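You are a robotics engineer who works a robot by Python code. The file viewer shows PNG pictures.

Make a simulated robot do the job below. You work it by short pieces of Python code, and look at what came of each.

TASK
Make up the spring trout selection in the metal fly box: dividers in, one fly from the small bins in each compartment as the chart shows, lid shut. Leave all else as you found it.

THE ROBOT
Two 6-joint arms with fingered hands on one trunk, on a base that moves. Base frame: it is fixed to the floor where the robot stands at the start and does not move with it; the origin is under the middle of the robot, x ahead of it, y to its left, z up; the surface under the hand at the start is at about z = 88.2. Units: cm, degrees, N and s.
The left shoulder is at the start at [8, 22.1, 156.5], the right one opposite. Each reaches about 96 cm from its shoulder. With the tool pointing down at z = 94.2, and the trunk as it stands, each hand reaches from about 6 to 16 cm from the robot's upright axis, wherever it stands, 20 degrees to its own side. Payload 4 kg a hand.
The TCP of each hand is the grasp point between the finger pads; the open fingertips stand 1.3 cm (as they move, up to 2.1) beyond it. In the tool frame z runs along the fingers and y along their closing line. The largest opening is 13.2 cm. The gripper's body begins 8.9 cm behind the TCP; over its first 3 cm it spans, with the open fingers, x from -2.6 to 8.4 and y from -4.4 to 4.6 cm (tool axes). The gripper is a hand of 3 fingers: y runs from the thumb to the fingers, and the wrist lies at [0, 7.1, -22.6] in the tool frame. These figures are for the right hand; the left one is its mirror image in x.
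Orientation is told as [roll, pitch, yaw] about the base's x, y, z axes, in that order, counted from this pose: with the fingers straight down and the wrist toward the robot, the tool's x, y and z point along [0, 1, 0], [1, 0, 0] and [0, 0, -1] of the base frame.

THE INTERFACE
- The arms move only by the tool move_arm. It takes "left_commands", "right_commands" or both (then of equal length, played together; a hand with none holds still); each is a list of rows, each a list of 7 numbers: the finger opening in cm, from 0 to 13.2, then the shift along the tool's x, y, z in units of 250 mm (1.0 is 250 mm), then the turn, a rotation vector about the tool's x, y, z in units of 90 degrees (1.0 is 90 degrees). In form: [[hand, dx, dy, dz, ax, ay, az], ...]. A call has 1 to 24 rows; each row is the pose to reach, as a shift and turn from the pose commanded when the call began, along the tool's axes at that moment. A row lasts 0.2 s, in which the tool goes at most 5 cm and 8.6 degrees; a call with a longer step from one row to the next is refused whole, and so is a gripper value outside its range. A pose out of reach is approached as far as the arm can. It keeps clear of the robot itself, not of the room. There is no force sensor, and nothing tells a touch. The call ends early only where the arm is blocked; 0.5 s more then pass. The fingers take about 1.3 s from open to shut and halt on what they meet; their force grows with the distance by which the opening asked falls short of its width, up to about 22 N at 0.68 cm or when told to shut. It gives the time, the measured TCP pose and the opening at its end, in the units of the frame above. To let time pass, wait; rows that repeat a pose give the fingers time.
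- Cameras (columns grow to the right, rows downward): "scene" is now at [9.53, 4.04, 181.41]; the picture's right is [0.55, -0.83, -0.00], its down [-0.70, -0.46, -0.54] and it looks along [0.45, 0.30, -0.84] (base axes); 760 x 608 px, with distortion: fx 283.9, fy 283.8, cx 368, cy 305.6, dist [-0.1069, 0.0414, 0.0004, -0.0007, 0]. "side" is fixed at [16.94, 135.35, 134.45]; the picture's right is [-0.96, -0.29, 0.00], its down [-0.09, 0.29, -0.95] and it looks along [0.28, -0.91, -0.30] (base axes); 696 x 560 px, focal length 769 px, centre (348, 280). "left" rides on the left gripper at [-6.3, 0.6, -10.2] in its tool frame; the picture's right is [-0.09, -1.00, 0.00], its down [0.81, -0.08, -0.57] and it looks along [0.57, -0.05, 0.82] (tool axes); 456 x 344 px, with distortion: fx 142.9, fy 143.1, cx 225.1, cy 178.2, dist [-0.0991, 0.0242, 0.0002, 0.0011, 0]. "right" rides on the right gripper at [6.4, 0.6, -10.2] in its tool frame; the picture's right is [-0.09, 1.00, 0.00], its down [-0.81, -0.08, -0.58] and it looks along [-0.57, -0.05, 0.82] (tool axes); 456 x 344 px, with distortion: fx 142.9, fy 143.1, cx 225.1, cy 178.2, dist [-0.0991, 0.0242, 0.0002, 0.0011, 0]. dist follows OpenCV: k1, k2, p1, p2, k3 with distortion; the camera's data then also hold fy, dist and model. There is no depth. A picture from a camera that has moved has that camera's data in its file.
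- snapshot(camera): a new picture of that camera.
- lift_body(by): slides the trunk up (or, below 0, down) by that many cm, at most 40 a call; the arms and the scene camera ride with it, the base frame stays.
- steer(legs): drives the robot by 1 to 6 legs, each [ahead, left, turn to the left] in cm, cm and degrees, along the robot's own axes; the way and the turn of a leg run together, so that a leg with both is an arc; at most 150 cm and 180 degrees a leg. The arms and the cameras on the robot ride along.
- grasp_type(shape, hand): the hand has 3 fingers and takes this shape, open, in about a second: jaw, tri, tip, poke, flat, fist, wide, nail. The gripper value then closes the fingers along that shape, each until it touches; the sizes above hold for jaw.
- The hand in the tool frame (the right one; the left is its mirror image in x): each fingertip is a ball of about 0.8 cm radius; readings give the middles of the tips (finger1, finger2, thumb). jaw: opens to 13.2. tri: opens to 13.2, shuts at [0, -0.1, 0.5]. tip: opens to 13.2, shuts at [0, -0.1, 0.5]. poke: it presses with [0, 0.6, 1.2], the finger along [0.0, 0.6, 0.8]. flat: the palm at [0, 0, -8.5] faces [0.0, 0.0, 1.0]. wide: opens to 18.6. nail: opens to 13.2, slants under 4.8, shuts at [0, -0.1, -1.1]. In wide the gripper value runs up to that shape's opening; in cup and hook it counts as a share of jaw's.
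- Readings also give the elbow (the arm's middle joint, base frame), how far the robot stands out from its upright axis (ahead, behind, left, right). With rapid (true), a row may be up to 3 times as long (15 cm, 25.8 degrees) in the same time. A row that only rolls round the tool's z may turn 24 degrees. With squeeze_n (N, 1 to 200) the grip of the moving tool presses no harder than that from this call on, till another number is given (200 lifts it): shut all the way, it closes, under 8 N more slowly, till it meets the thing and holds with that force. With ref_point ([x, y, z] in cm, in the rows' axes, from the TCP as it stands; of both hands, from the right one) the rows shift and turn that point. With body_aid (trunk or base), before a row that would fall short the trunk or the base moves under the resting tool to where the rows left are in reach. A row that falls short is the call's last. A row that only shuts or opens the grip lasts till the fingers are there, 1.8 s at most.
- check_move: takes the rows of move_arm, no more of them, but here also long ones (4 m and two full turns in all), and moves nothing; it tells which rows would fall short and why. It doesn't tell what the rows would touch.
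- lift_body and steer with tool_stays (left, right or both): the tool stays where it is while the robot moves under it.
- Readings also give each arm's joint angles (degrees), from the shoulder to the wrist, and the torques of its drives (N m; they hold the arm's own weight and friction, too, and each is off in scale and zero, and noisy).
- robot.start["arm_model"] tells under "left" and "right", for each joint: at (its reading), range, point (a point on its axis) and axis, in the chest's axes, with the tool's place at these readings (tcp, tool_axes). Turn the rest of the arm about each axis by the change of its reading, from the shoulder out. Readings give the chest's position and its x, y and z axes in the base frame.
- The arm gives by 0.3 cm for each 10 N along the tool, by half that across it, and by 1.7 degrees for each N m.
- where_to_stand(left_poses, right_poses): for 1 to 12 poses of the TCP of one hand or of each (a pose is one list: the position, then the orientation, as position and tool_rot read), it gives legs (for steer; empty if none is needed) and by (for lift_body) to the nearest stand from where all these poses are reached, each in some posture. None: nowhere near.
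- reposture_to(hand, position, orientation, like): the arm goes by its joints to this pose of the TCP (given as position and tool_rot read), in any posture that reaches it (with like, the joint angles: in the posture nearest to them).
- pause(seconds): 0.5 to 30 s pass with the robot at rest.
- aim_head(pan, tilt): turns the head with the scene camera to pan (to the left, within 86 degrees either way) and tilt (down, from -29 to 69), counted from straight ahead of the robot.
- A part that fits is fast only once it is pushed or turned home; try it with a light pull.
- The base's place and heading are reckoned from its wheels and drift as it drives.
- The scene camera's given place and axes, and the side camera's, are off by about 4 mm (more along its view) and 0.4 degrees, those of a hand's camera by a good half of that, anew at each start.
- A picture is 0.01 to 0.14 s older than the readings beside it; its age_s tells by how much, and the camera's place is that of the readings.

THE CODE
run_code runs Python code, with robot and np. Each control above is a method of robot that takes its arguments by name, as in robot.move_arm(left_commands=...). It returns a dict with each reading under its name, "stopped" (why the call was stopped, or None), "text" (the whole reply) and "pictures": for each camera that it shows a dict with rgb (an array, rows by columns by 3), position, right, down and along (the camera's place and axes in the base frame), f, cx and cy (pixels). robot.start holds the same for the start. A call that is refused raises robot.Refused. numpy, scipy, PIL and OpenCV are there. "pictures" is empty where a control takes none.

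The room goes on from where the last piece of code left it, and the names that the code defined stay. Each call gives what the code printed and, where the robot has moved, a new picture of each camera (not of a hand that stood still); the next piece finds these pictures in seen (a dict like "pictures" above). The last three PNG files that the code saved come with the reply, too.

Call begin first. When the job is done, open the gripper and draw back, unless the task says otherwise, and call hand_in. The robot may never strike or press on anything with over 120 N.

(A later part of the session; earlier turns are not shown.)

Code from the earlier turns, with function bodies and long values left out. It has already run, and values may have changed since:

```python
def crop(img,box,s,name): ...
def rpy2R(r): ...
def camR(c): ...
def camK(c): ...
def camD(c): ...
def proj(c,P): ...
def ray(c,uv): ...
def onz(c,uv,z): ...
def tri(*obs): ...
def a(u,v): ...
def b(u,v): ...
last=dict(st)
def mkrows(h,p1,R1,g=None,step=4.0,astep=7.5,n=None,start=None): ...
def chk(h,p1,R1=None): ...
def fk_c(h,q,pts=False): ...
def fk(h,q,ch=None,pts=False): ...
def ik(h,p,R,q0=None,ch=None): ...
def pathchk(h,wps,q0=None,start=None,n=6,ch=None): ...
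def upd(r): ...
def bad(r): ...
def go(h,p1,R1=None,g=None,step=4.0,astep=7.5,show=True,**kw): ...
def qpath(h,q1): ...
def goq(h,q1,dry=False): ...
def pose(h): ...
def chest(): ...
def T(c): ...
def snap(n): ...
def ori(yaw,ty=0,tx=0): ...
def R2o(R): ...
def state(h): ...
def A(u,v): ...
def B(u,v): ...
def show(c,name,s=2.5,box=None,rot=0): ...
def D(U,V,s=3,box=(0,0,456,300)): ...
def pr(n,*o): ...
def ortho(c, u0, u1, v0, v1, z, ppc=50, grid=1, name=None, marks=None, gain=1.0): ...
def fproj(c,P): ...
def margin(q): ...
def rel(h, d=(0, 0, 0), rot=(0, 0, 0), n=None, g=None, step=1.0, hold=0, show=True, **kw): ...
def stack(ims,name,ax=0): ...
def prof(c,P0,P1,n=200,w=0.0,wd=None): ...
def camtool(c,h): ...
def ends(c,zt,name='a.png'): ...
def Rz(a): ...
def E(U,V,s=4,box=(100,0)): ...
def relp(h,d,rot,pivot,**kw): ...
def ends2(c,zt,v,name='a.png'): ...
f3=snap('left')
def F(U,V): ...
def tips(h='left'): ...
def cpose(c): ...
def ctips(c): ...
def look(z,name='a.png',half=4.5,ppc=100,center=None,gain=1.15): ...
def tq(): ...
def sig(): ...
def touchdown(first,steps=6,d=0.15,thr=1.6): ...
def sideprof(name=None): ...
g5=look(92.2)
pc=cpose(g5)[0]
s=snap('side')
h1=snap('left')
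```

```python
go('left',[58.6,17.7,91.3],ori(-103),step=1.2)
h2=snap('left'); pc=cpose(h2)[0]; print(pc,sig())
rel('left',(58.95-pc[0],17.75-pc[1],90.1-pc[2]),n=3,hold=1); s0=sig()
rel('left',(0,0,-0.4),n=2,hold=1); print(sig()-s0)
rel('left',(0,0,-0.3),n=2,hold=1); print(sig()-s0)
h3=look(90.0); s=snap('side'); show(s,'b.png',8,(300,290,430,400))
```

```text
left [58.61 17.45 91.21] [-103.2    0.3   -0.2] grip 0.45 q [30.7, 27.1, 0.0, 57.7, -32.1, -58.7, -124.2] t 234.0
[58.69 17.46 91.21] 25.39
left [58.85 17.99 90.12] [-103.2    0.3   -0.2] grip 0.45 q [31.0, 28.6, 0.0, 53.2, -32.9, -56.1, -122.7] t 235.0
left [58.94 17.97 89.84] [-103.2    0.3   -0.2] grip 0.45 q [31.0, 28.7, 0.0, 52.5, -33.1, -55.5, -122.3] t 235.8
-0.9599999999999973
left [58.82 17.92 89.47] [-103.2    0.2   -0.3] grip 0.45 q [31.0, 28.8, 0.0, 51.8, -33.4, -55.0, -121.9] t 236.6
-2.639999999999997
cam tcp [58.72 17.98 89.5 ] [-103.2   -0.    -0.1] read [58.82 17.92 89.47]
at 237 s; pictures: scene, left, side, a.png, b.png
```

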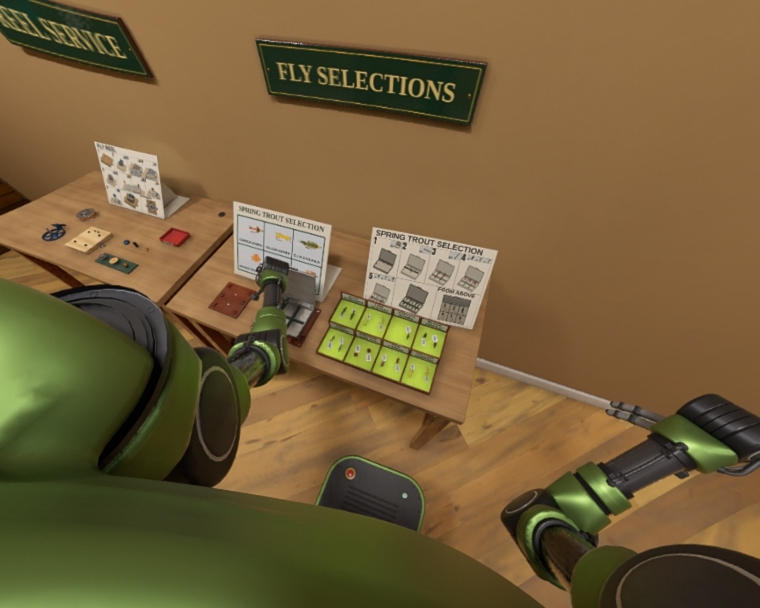

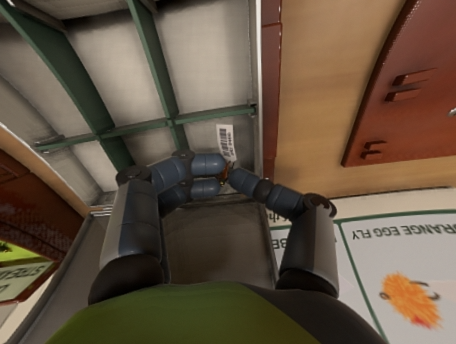

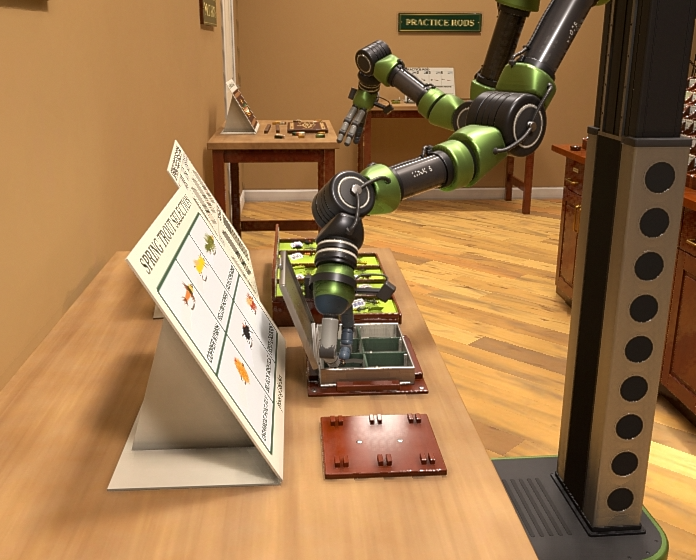

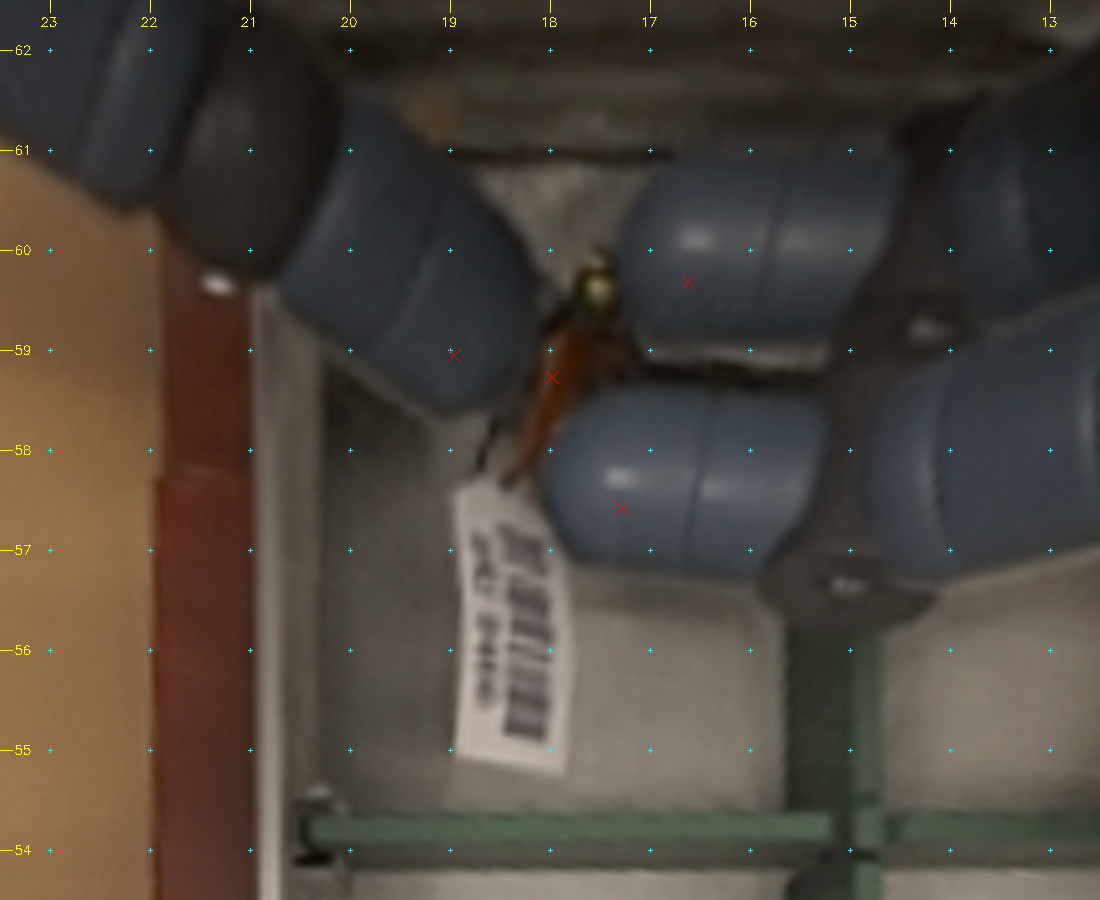

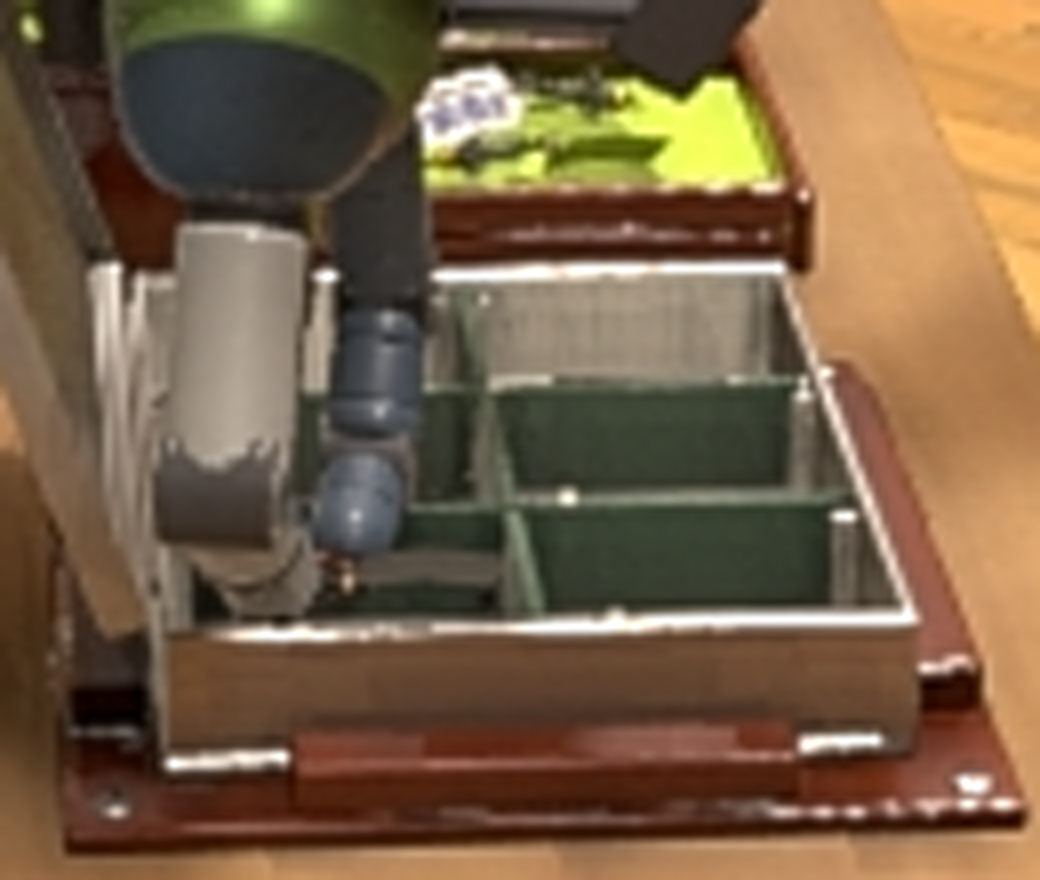

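```python
rel('left',(0.08,-0.1,0.15),n=1,hold=1)
rel('left',g=0.9,n=1,hold=2); rel('left',g=1.5,n=1,hold=3)
h4=look(88.3,'b.png')
rel('left',(-0.5,0,3),step=0.8)
rel('left',(-3,-1,2),g=3.5,step=1.5)
h5=snap('left'); _=ortho(h5,47,62,1,22,88.2,60,1,'a.png')
```

```text
left [58.96 17.78 89.5 ] [-103.2    0.3   -0.2] grip 0.45 q [30.9, 28.8, 0.0, 51.9, -33.3, -55.2, -121.9] t 237.1
left [59.   17.74 89.53] [-103.2    0.3   -0.2] grip 0.69 q [30.9, 28.8, 0.0, 52.0, -33.3, -55.3, -121.9] t 238.2
left [59.06 17.79 89.68] [-103.2    0.    -0.5] grip 1.45 q [30.9, 28.8, 0.0, 52.0, -33.2, -55.3, -121.9] t 239.4
cam tcp [58.85 17.82 89.68] [-103.2   -0.    -0.2] read [59.06 17.79 89.68]
left [58.46 17.76 92.52] [-103.2    0.1   -0.2] grip 1.48 q [31.1, 26.4, 0.0, 60.9, -31.1, -60.6, -126.2] t 240.7
left [55.42 16.51 94.62] [-103.2    0.    -0.2] grip 3.49 q [31.8, 20.2, 0.0, 73.7, -29.1, -66.0, -130.6] t 241.7
at 242 s; pictures: scene, left, side, b.png, a.png
```

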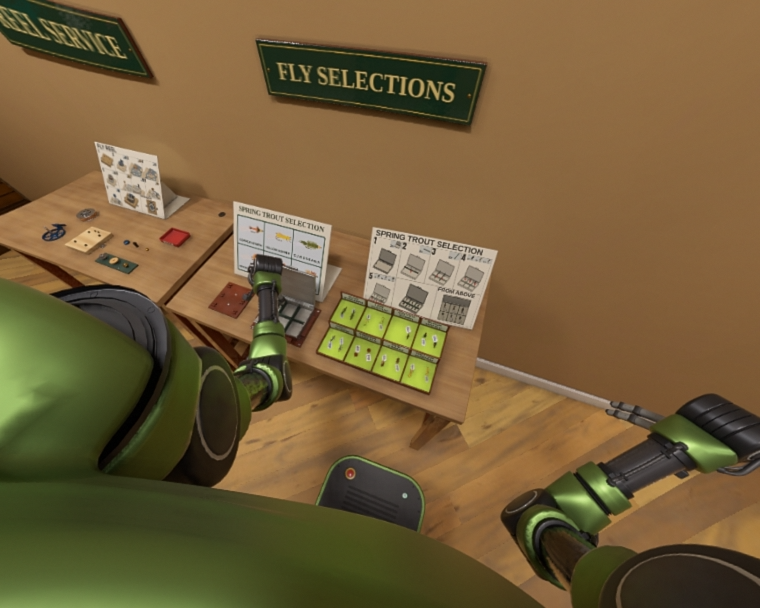

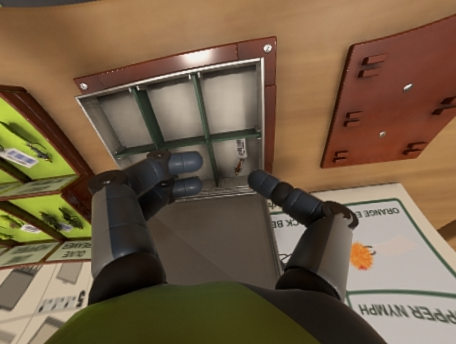

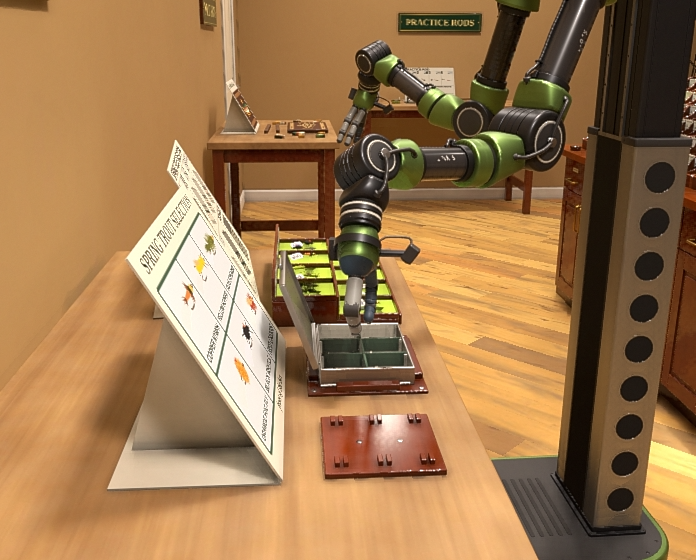

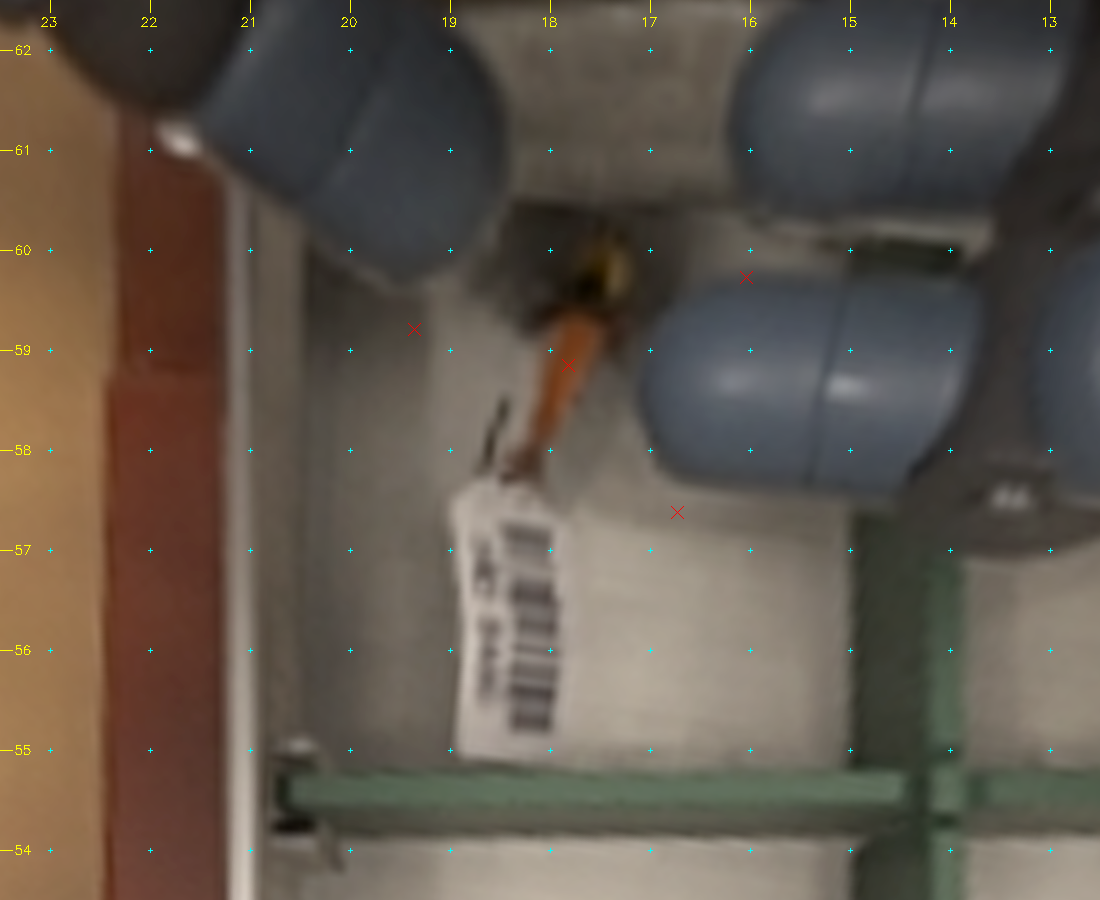

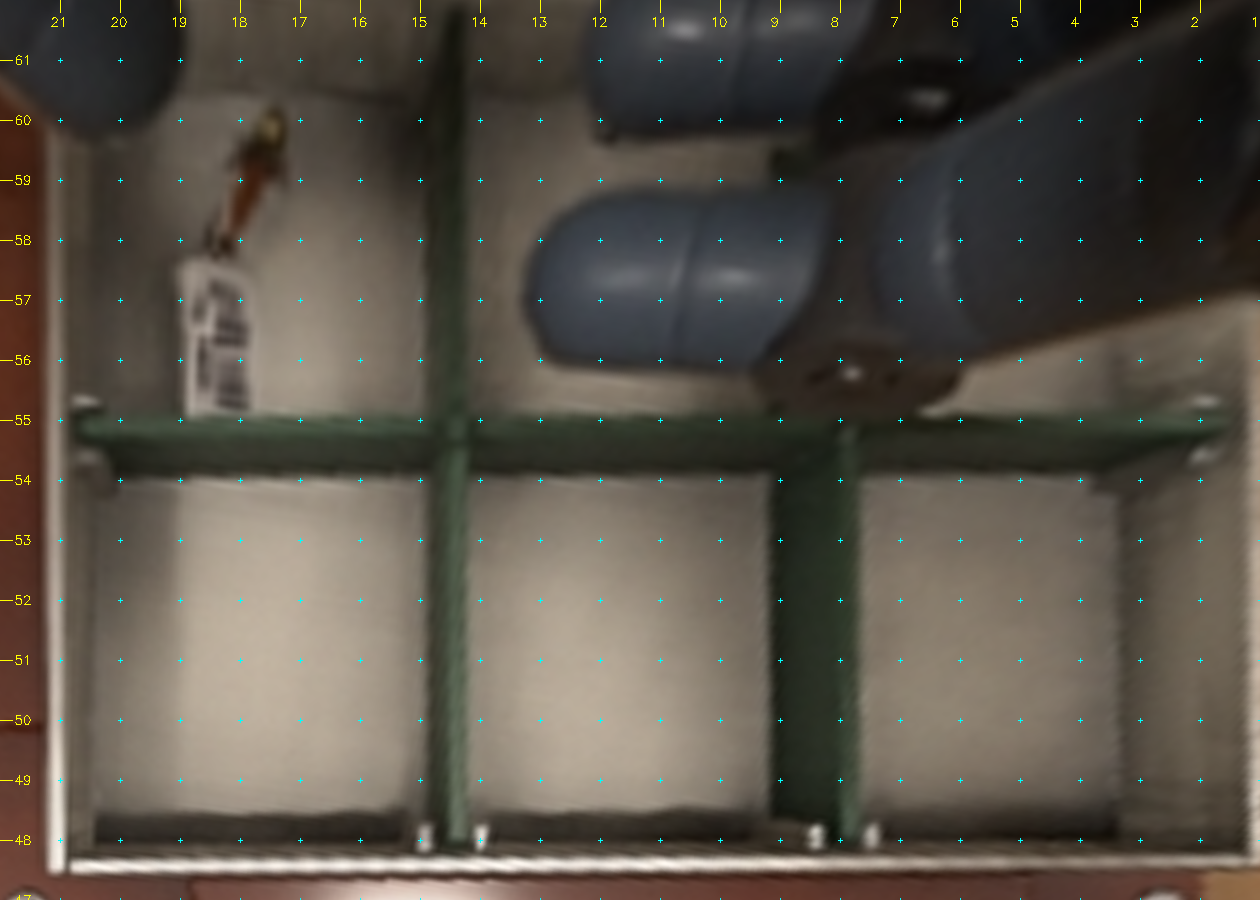

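```python
go('left',[52,-5,97],ori(-97,-5),g=1.15)
go('left',[50,-30,95],ori(-92,-10))
go('left',[50.2,-37.7,91],ori(-91,-2),step=2)
go('left',[50.2,-37.75,89.6],ori(-91),step=1)
g1=look(88.6)
```

```text
left [51.94 -4.92 97.  ] [-97.   -4.7   0.5] grip 1.16 q [7.4, 1.1, 0.0, 102.4, -38.2, -87.0, -107.2] t 243.5
left [ 50.07 -29.81  95.08] [-91.8 -10.2  -0.2] grip 1.22 q [-29.6, 2.3, 0.0, 97.5, -41.7, -107.0, -69.5] t 246.2
left [ 50.41 -37.75  90.9 ] [-91.3  -2.1  -0.1] grip 1.22 q [-36.0, 13.8, 0.0, 76.8, -35.7, -109.9, -62.1] t 247.8
left [ 50.13 -37.81  89.58] [-90.8   0.2   0.2] grip 1.22 q [-35.7, 15.1, 0.0, 72.7, -34.4, -109.3, -61.5] t 248.8
cam tcp [ 49.92 -37.78  89.59] [-90.8   0.1   0.3] read [ 50.13 -37.81  89.58]
at 249 s; pictures: scene, left, side, a.png
```

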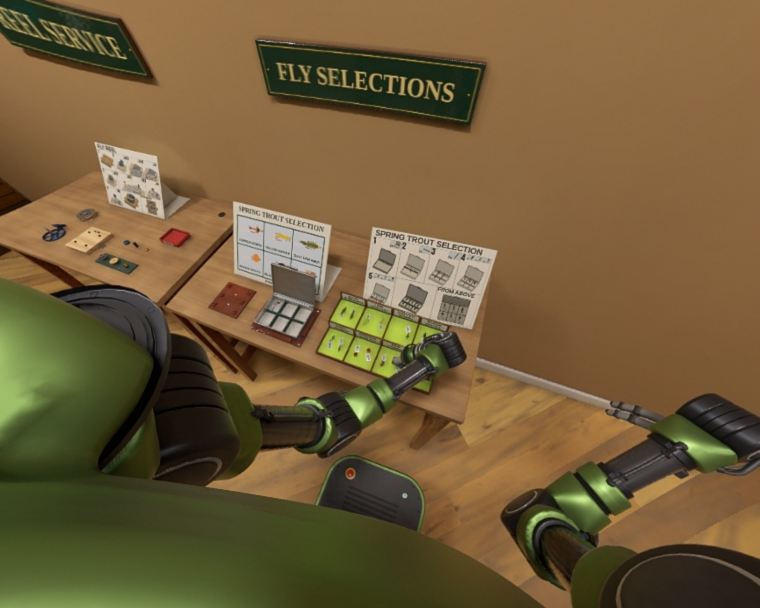

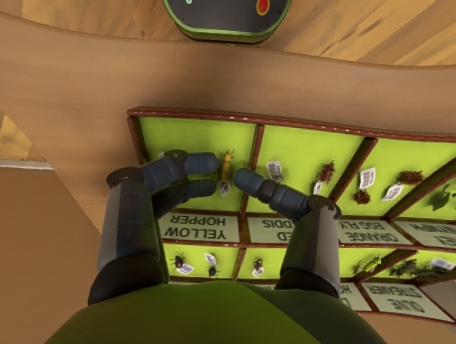

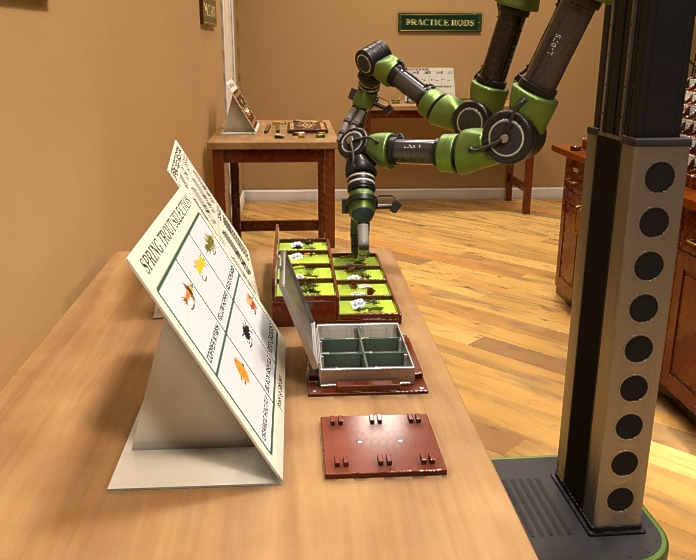

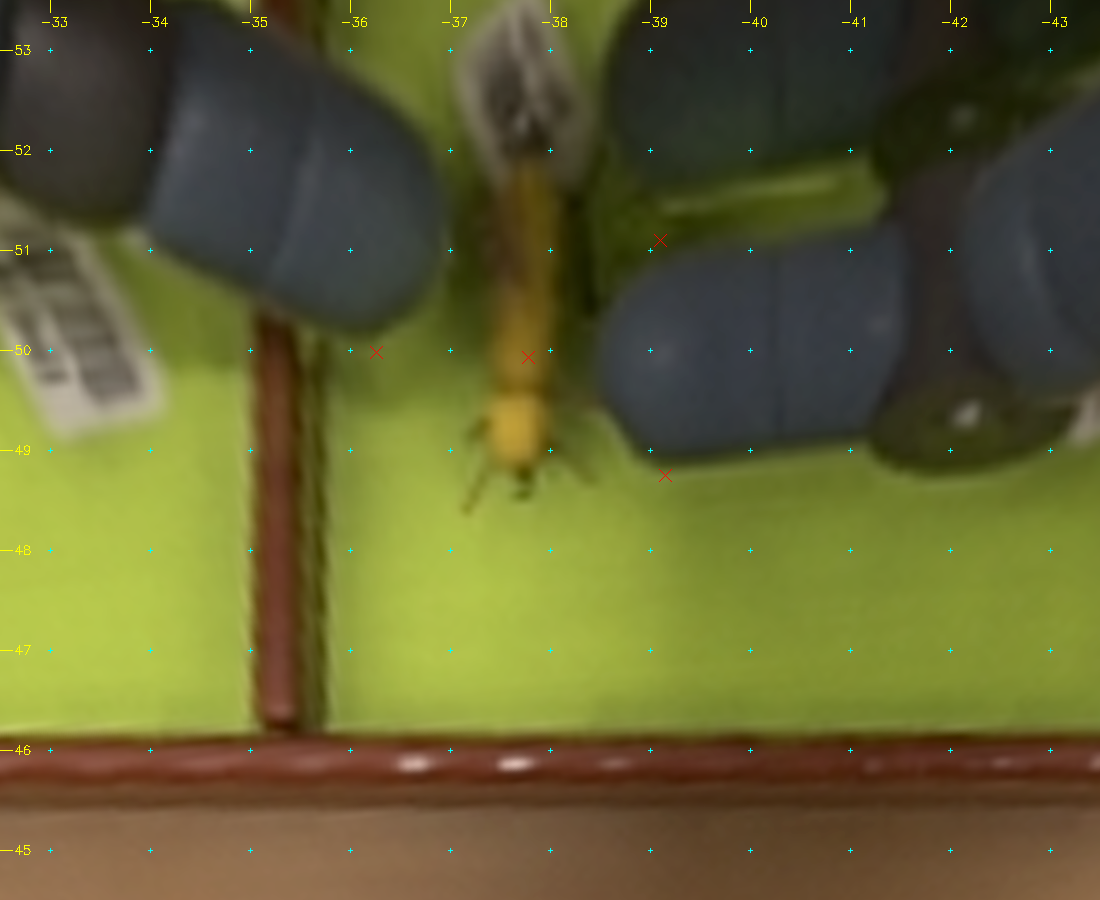

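```python
pc=cpose(g1)[0]
rel('left',(50.3-pc[0],-37.9-pc[1],-0.3),n=2)
print(touchdown(0.9,steps=8))
g2=look(88.6); print(last['left_fingertips'])
```

```text
left [ 50.61 -38.    89.34] [-90.8   0.3   0.2] grip 1.22 q [-35.5, 16.0, 0.0, 70.9, -34.3, -108.5, -61.2] t 249.8
base 20.54 [ 50.46 -37.85  88.43]
-1.59 [ 50.56 -37.83  88.32]
-1.99 [ 50.61 -37.85  88.38]
True
cam tcp [ 50.49 -37.95  88.29] [-90.9   0.1   0.4] read [ 50.61 -37.85  88.38]
[[-1.16, 1.38, -1.08], [1.19, 1.3, -1.12], [-0.04, -1.4, -1.39]]
at 252 s; pictures: scene, left, side, a.png
```

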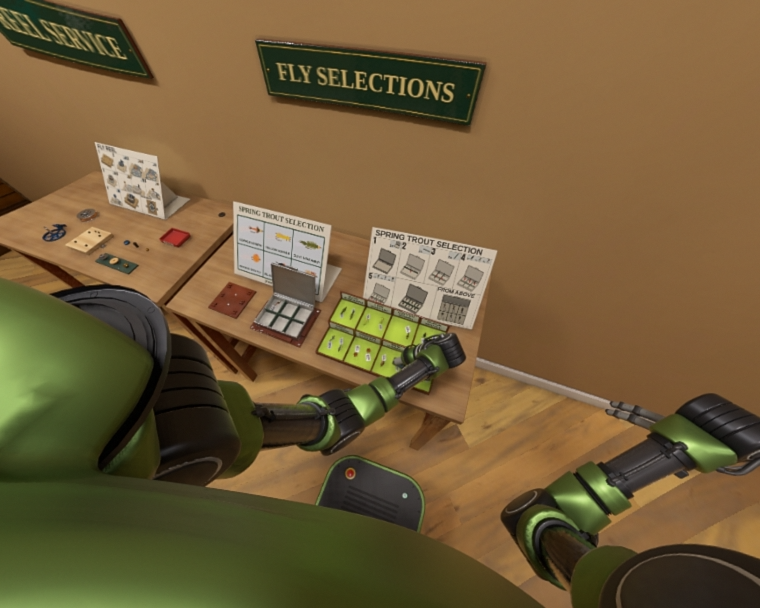

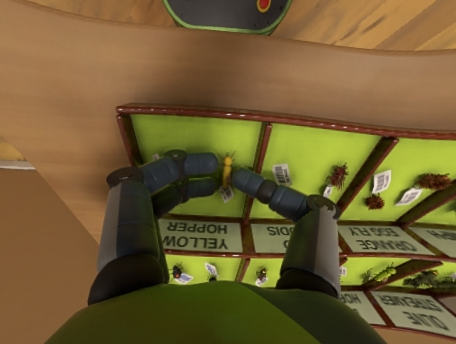

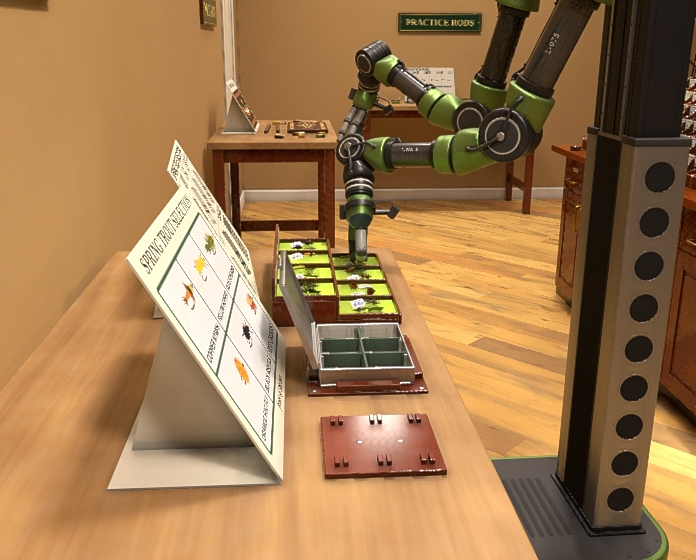

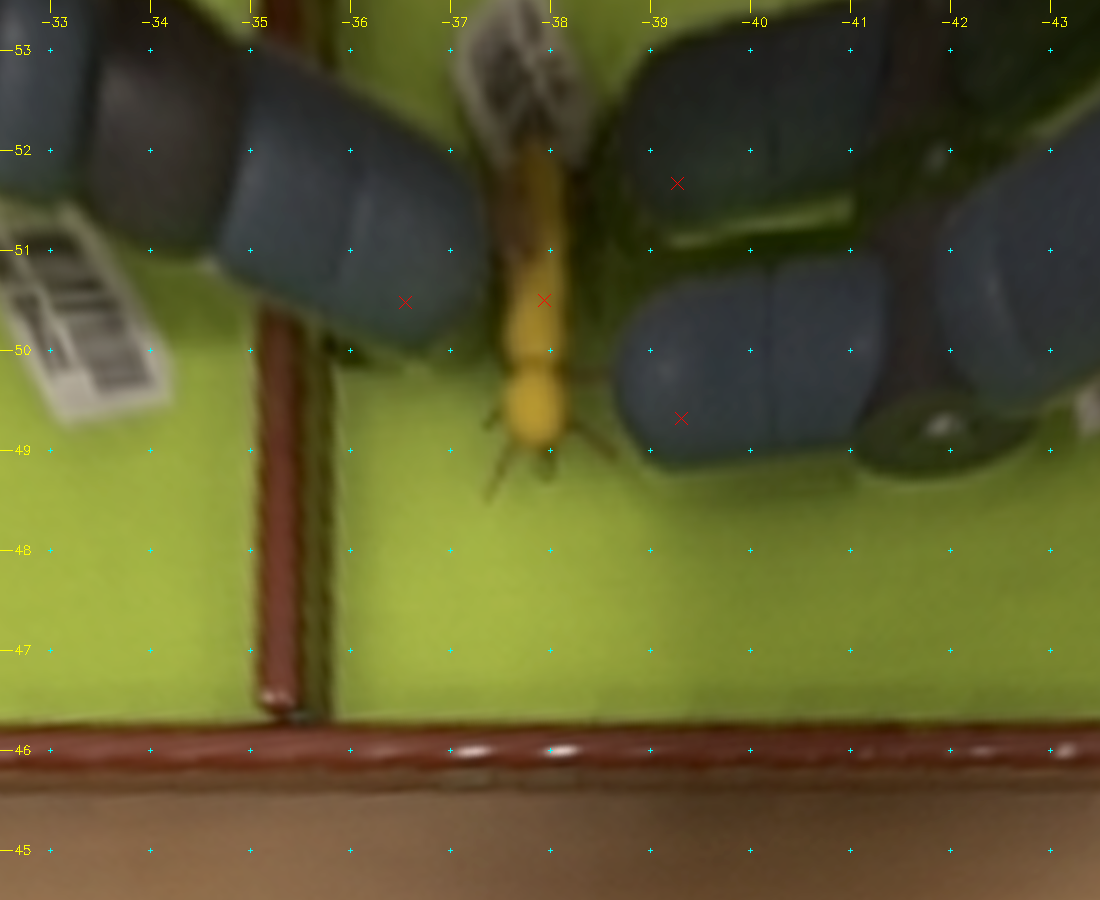

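```python
def O(c,u,v,z): return fproj(c,np.array([u,v,z],float))[0]
pr('hopper head',(g2,O(g2,49.42,-37.85,88.6)),(g1,O(g1,49.22,-37.66,88.6)),(f3,F(751,520)))
pr('caddis tag c1',(g2,O(g2,49.45,-34.2,88.6)),(g1,O(g1,49.38,-34.17,88.6)),(f3,F(607,481)))
pr('caddis tag c2',(g2,O(g2,49.25,-33.15,88.6)),(g1,O(g1,49.1,-33.1,88.6)),(f3,F(567,495)))
pr('floor corner',(g2,O(g2,46.33,-35.85,88.6)),(g1,O(g1,46.17,-35.78,88.6)),(f3,F(651,650)))
pr('wall top end',(g2,O(g2,46.35,-35.27,88.6)),(g1,O(g1,46.22,-35.3,88.6)),(f3,F(638,650)))
s=snap('side'); show(s,'b.png',10,(320,225,410,305)); show(g2,'a.png',5,(110,90,350,250),2)
```

```text
hopper head [ 49.   -37.74  89.18] [2.5, 0.9, 1.2]
caddis tag c1 [ 49.76 -33.92  87.95] [0.4, 0.4, 0.0]
caddis tag c2 [ 49.2  -33.09  88.54] [1.1, 0.8, 0.2]
floor corner [ 46.33 -35.66  88.09] [1.9, 0.6, 1.1]
wall top end [ 46.23 -35.36  88.84] [1.1, 0.9, 0.1]
at 252 s; pictures: b.png, a.png
```

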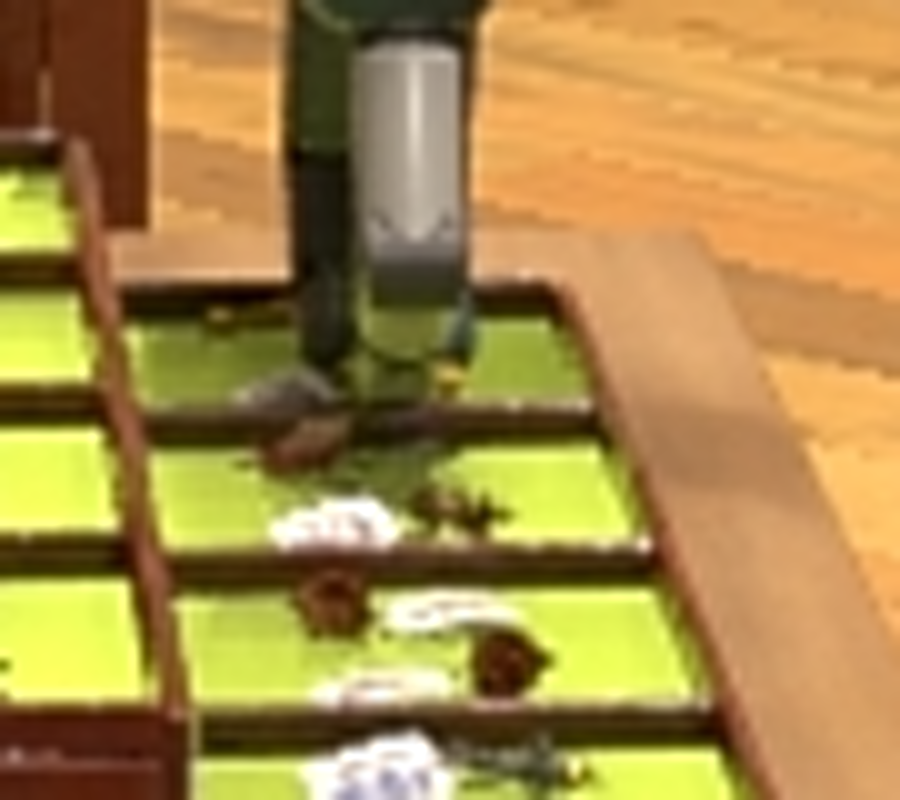

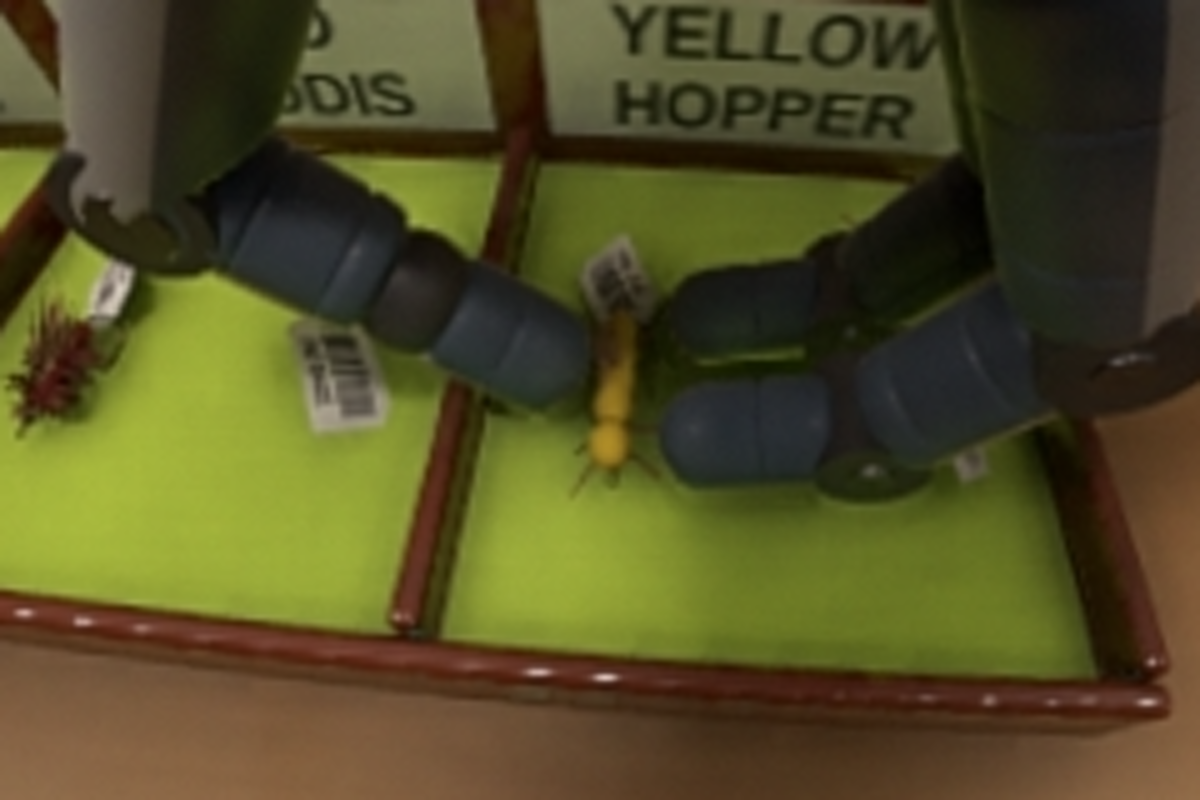

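```python
rel('left',(0,-0.15,-0.1),n=1,hold=1); print(last['left_fingertips'],sig())
rel('left',g=0,n=1,hold=3,squeeze_n=5); print(last['left_fingertips'],sig())
g3=look(89.0,'a.png')
rel('left',(0,0,2.4),step=0.8)
g4=look(cpose(snap('left'))[0][2]+0.8,'b.png'); print(last['left_fingertips'])
s=snap('side'); show(s,'c.png',10,(320,215,410,295))
```

```text
left [ 50.63 -38.08  88.22] [-90.8   0.2   0.3] grip 1.13 q [-35.7, 16.6, 0.0, 68.2, -34.1, -106.9, -59.8] t 252.4
[[-1.16, 1.38, -1.08], [1.19, 1.3, -1.12], [-0.01, -1.41, -1.11]] 17.57
left [ 50.56 -38.09  88.03] [-90.8   0.2   0.2] grip 1.0 q [-35.6, 16.5, 0.0, 68.1, -33.9, -106.7, -59.7] t 253.4
[[-1.26, 1.23, -1.13], [1.2, 1.21, -1.13], [-0.01, -1.31, -1.34]] 18.73
cam tcp [ 50.36 -38.05  88.07] [-91.    0.2   0.2] read [ 50.56 -38.09  88.03]
left [ 50.55 -38.04  90.3 ] [-90.8   0.2   0.1] grip 0.85 q [-35.6, 15.7, 0.0, 73.2, -34.7, -110.2, -62.2] t 254.7
cam tcp [ 50.34 -37.94  90.42] [-90.8   0.1   0.3] read [ 50.55 -38.04  90.3 ]
[[-1.26, 1.23, -1.13], [1.2, 1.21, -1.13], [-0.05, -1.29, -1.24]]
at 255 s; pictures: scene, left, side, a.png, b.png, c.png
```

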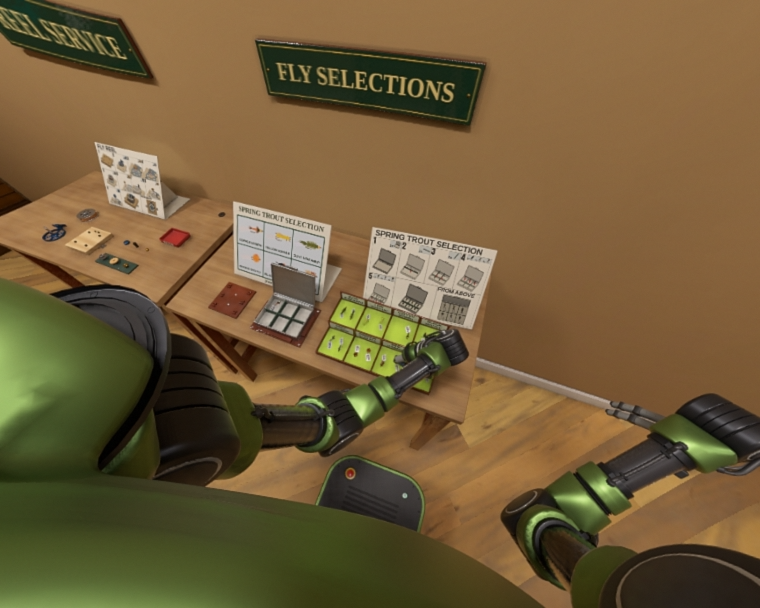

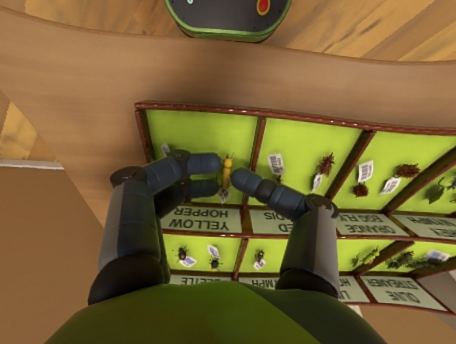

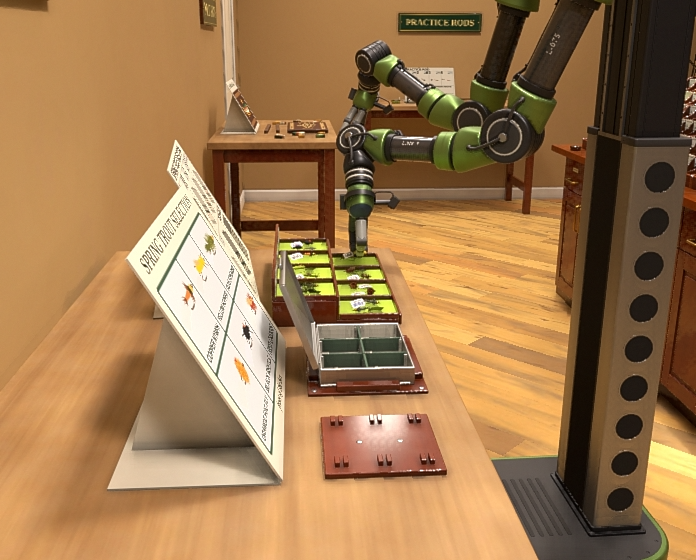

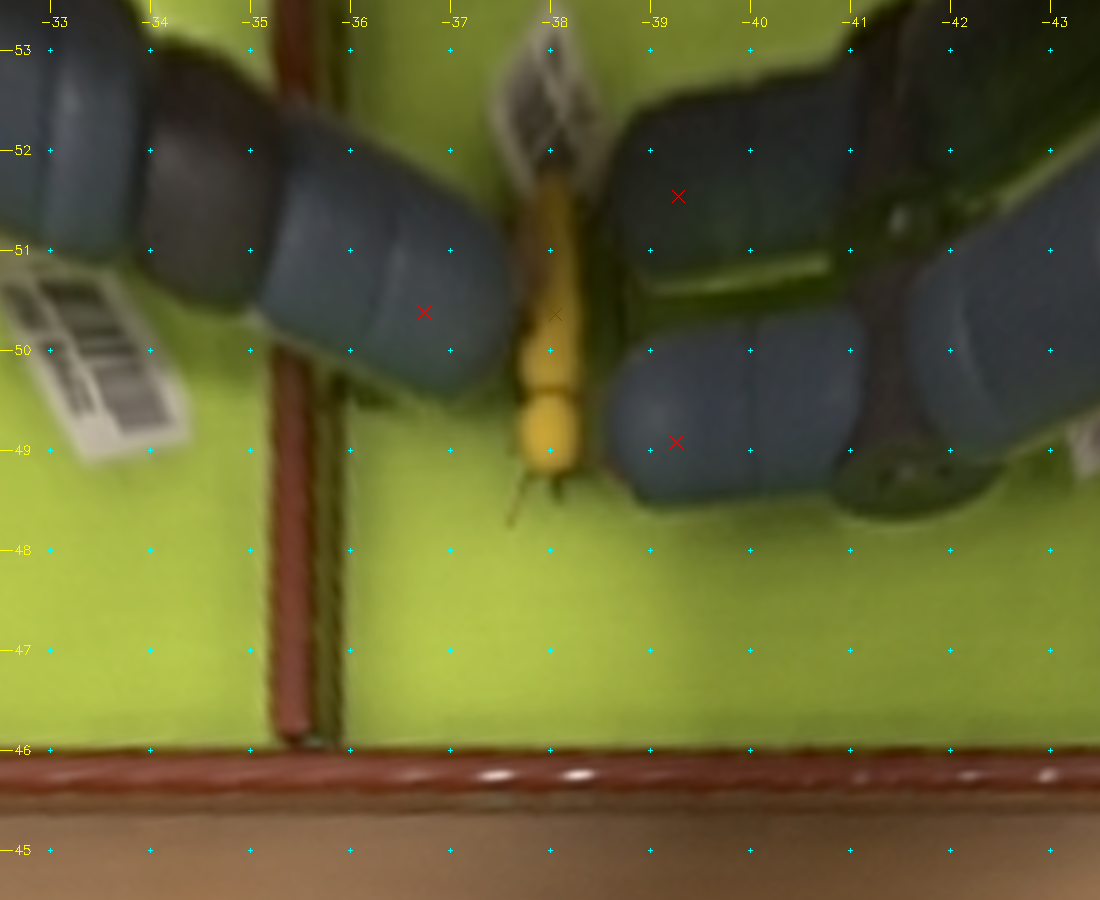

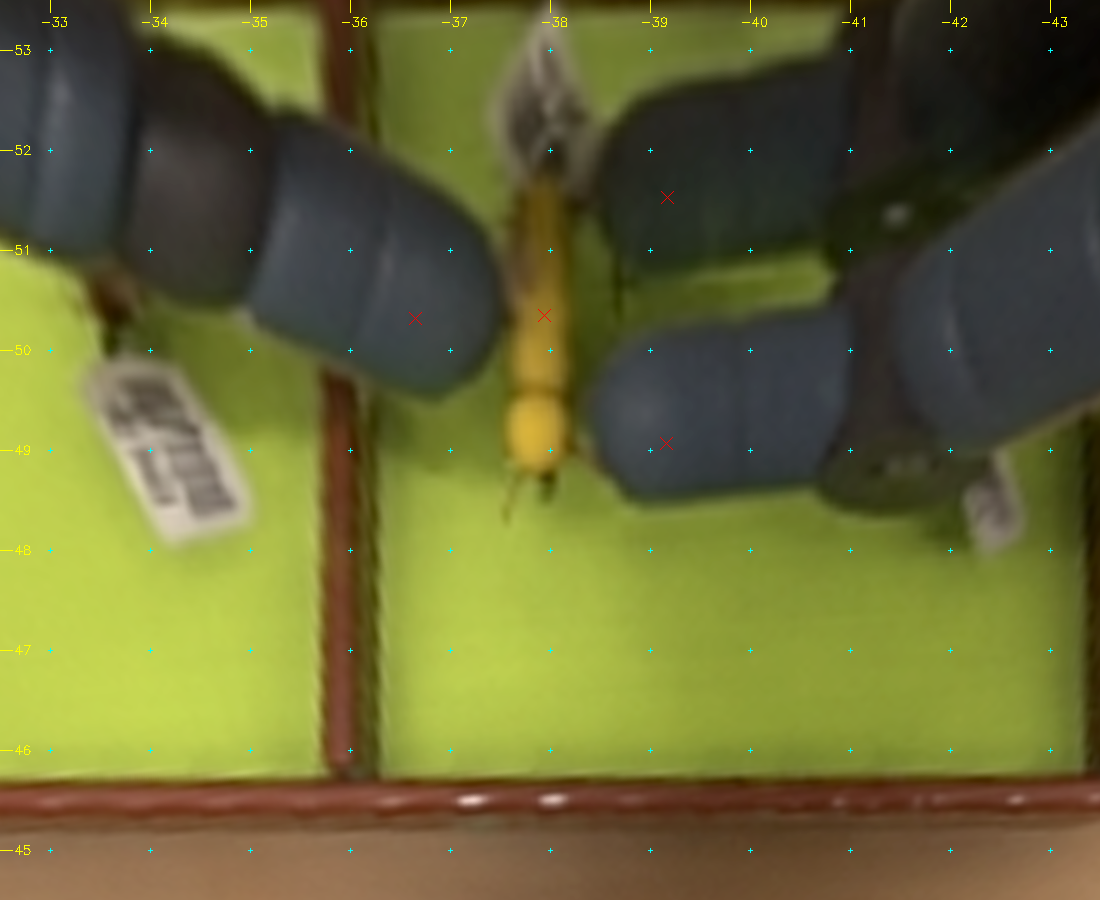

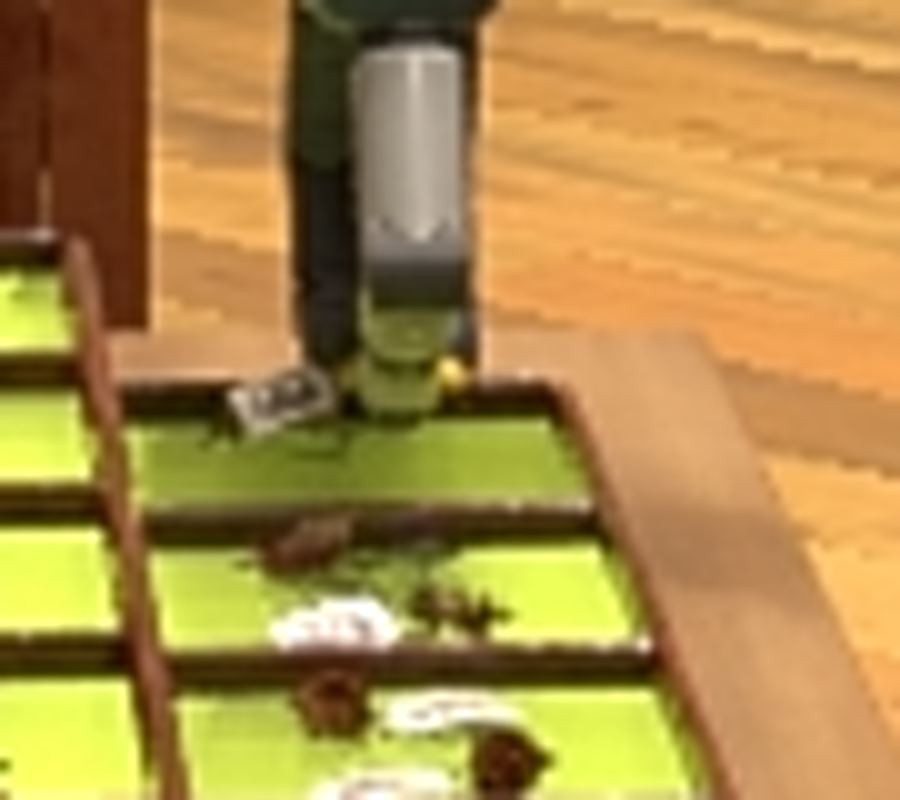

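```python
go('left',[50.5,-36,93.5],ori(-91,-6),step=1.2)
go('left',[52,-10,95.5],ori(-91,-2),step=2.5)
go('left',[55,11.8,94],ori(-91),step=2.5)
go('left',[56.8,11.8,91.0],ori(-91),step=1.2)
h1=look(89.8,center=np.array([58,12,0])); s=snap('side'); show(s,'b.png',8,(300,290,430,400)); print(last['left_fingertips'])
```

```text
left [ 50.47 -35.88  93.65] [-91.   -6.    0.1] grip 0.86 q [-35.1, 10.0, 0.0, 86.0, -38.8, -111.4, -64.1] t 256.0
left [ 52.05 -10.26  95.38] [-91.   -2.4  -0. ] grip 0.85 q [-0.3, 2.7, 0.0, 98.3, -40.1, -95.4, -96.7] t 258.8
left [55.12 11.86 94.06] [-91.2   0.3  -0.5] grip 0.85 q [26.4, 17.7, 0.0, 76.6, -35.4, -76.0, -115.4] t 261.1
left [56.68 11.91 90.91] [-90.6  -0.2   0.5] grip 0.89 q [25.4, 20.4, 0.0, 67.3, -37.6, -70.8, -109.4] t 262.5
cam tcp [56.48 11.84 90.97] [-90.7  -0.4   0.6] read [56.68 11.91 90.91]
[[-1.26, 1.23, -1.13], [1.2, 1.21, -1.13], [0.03, -1.31, -1.26]]
at 262 s; pictures: scene, left, side, a.png, b.png
```

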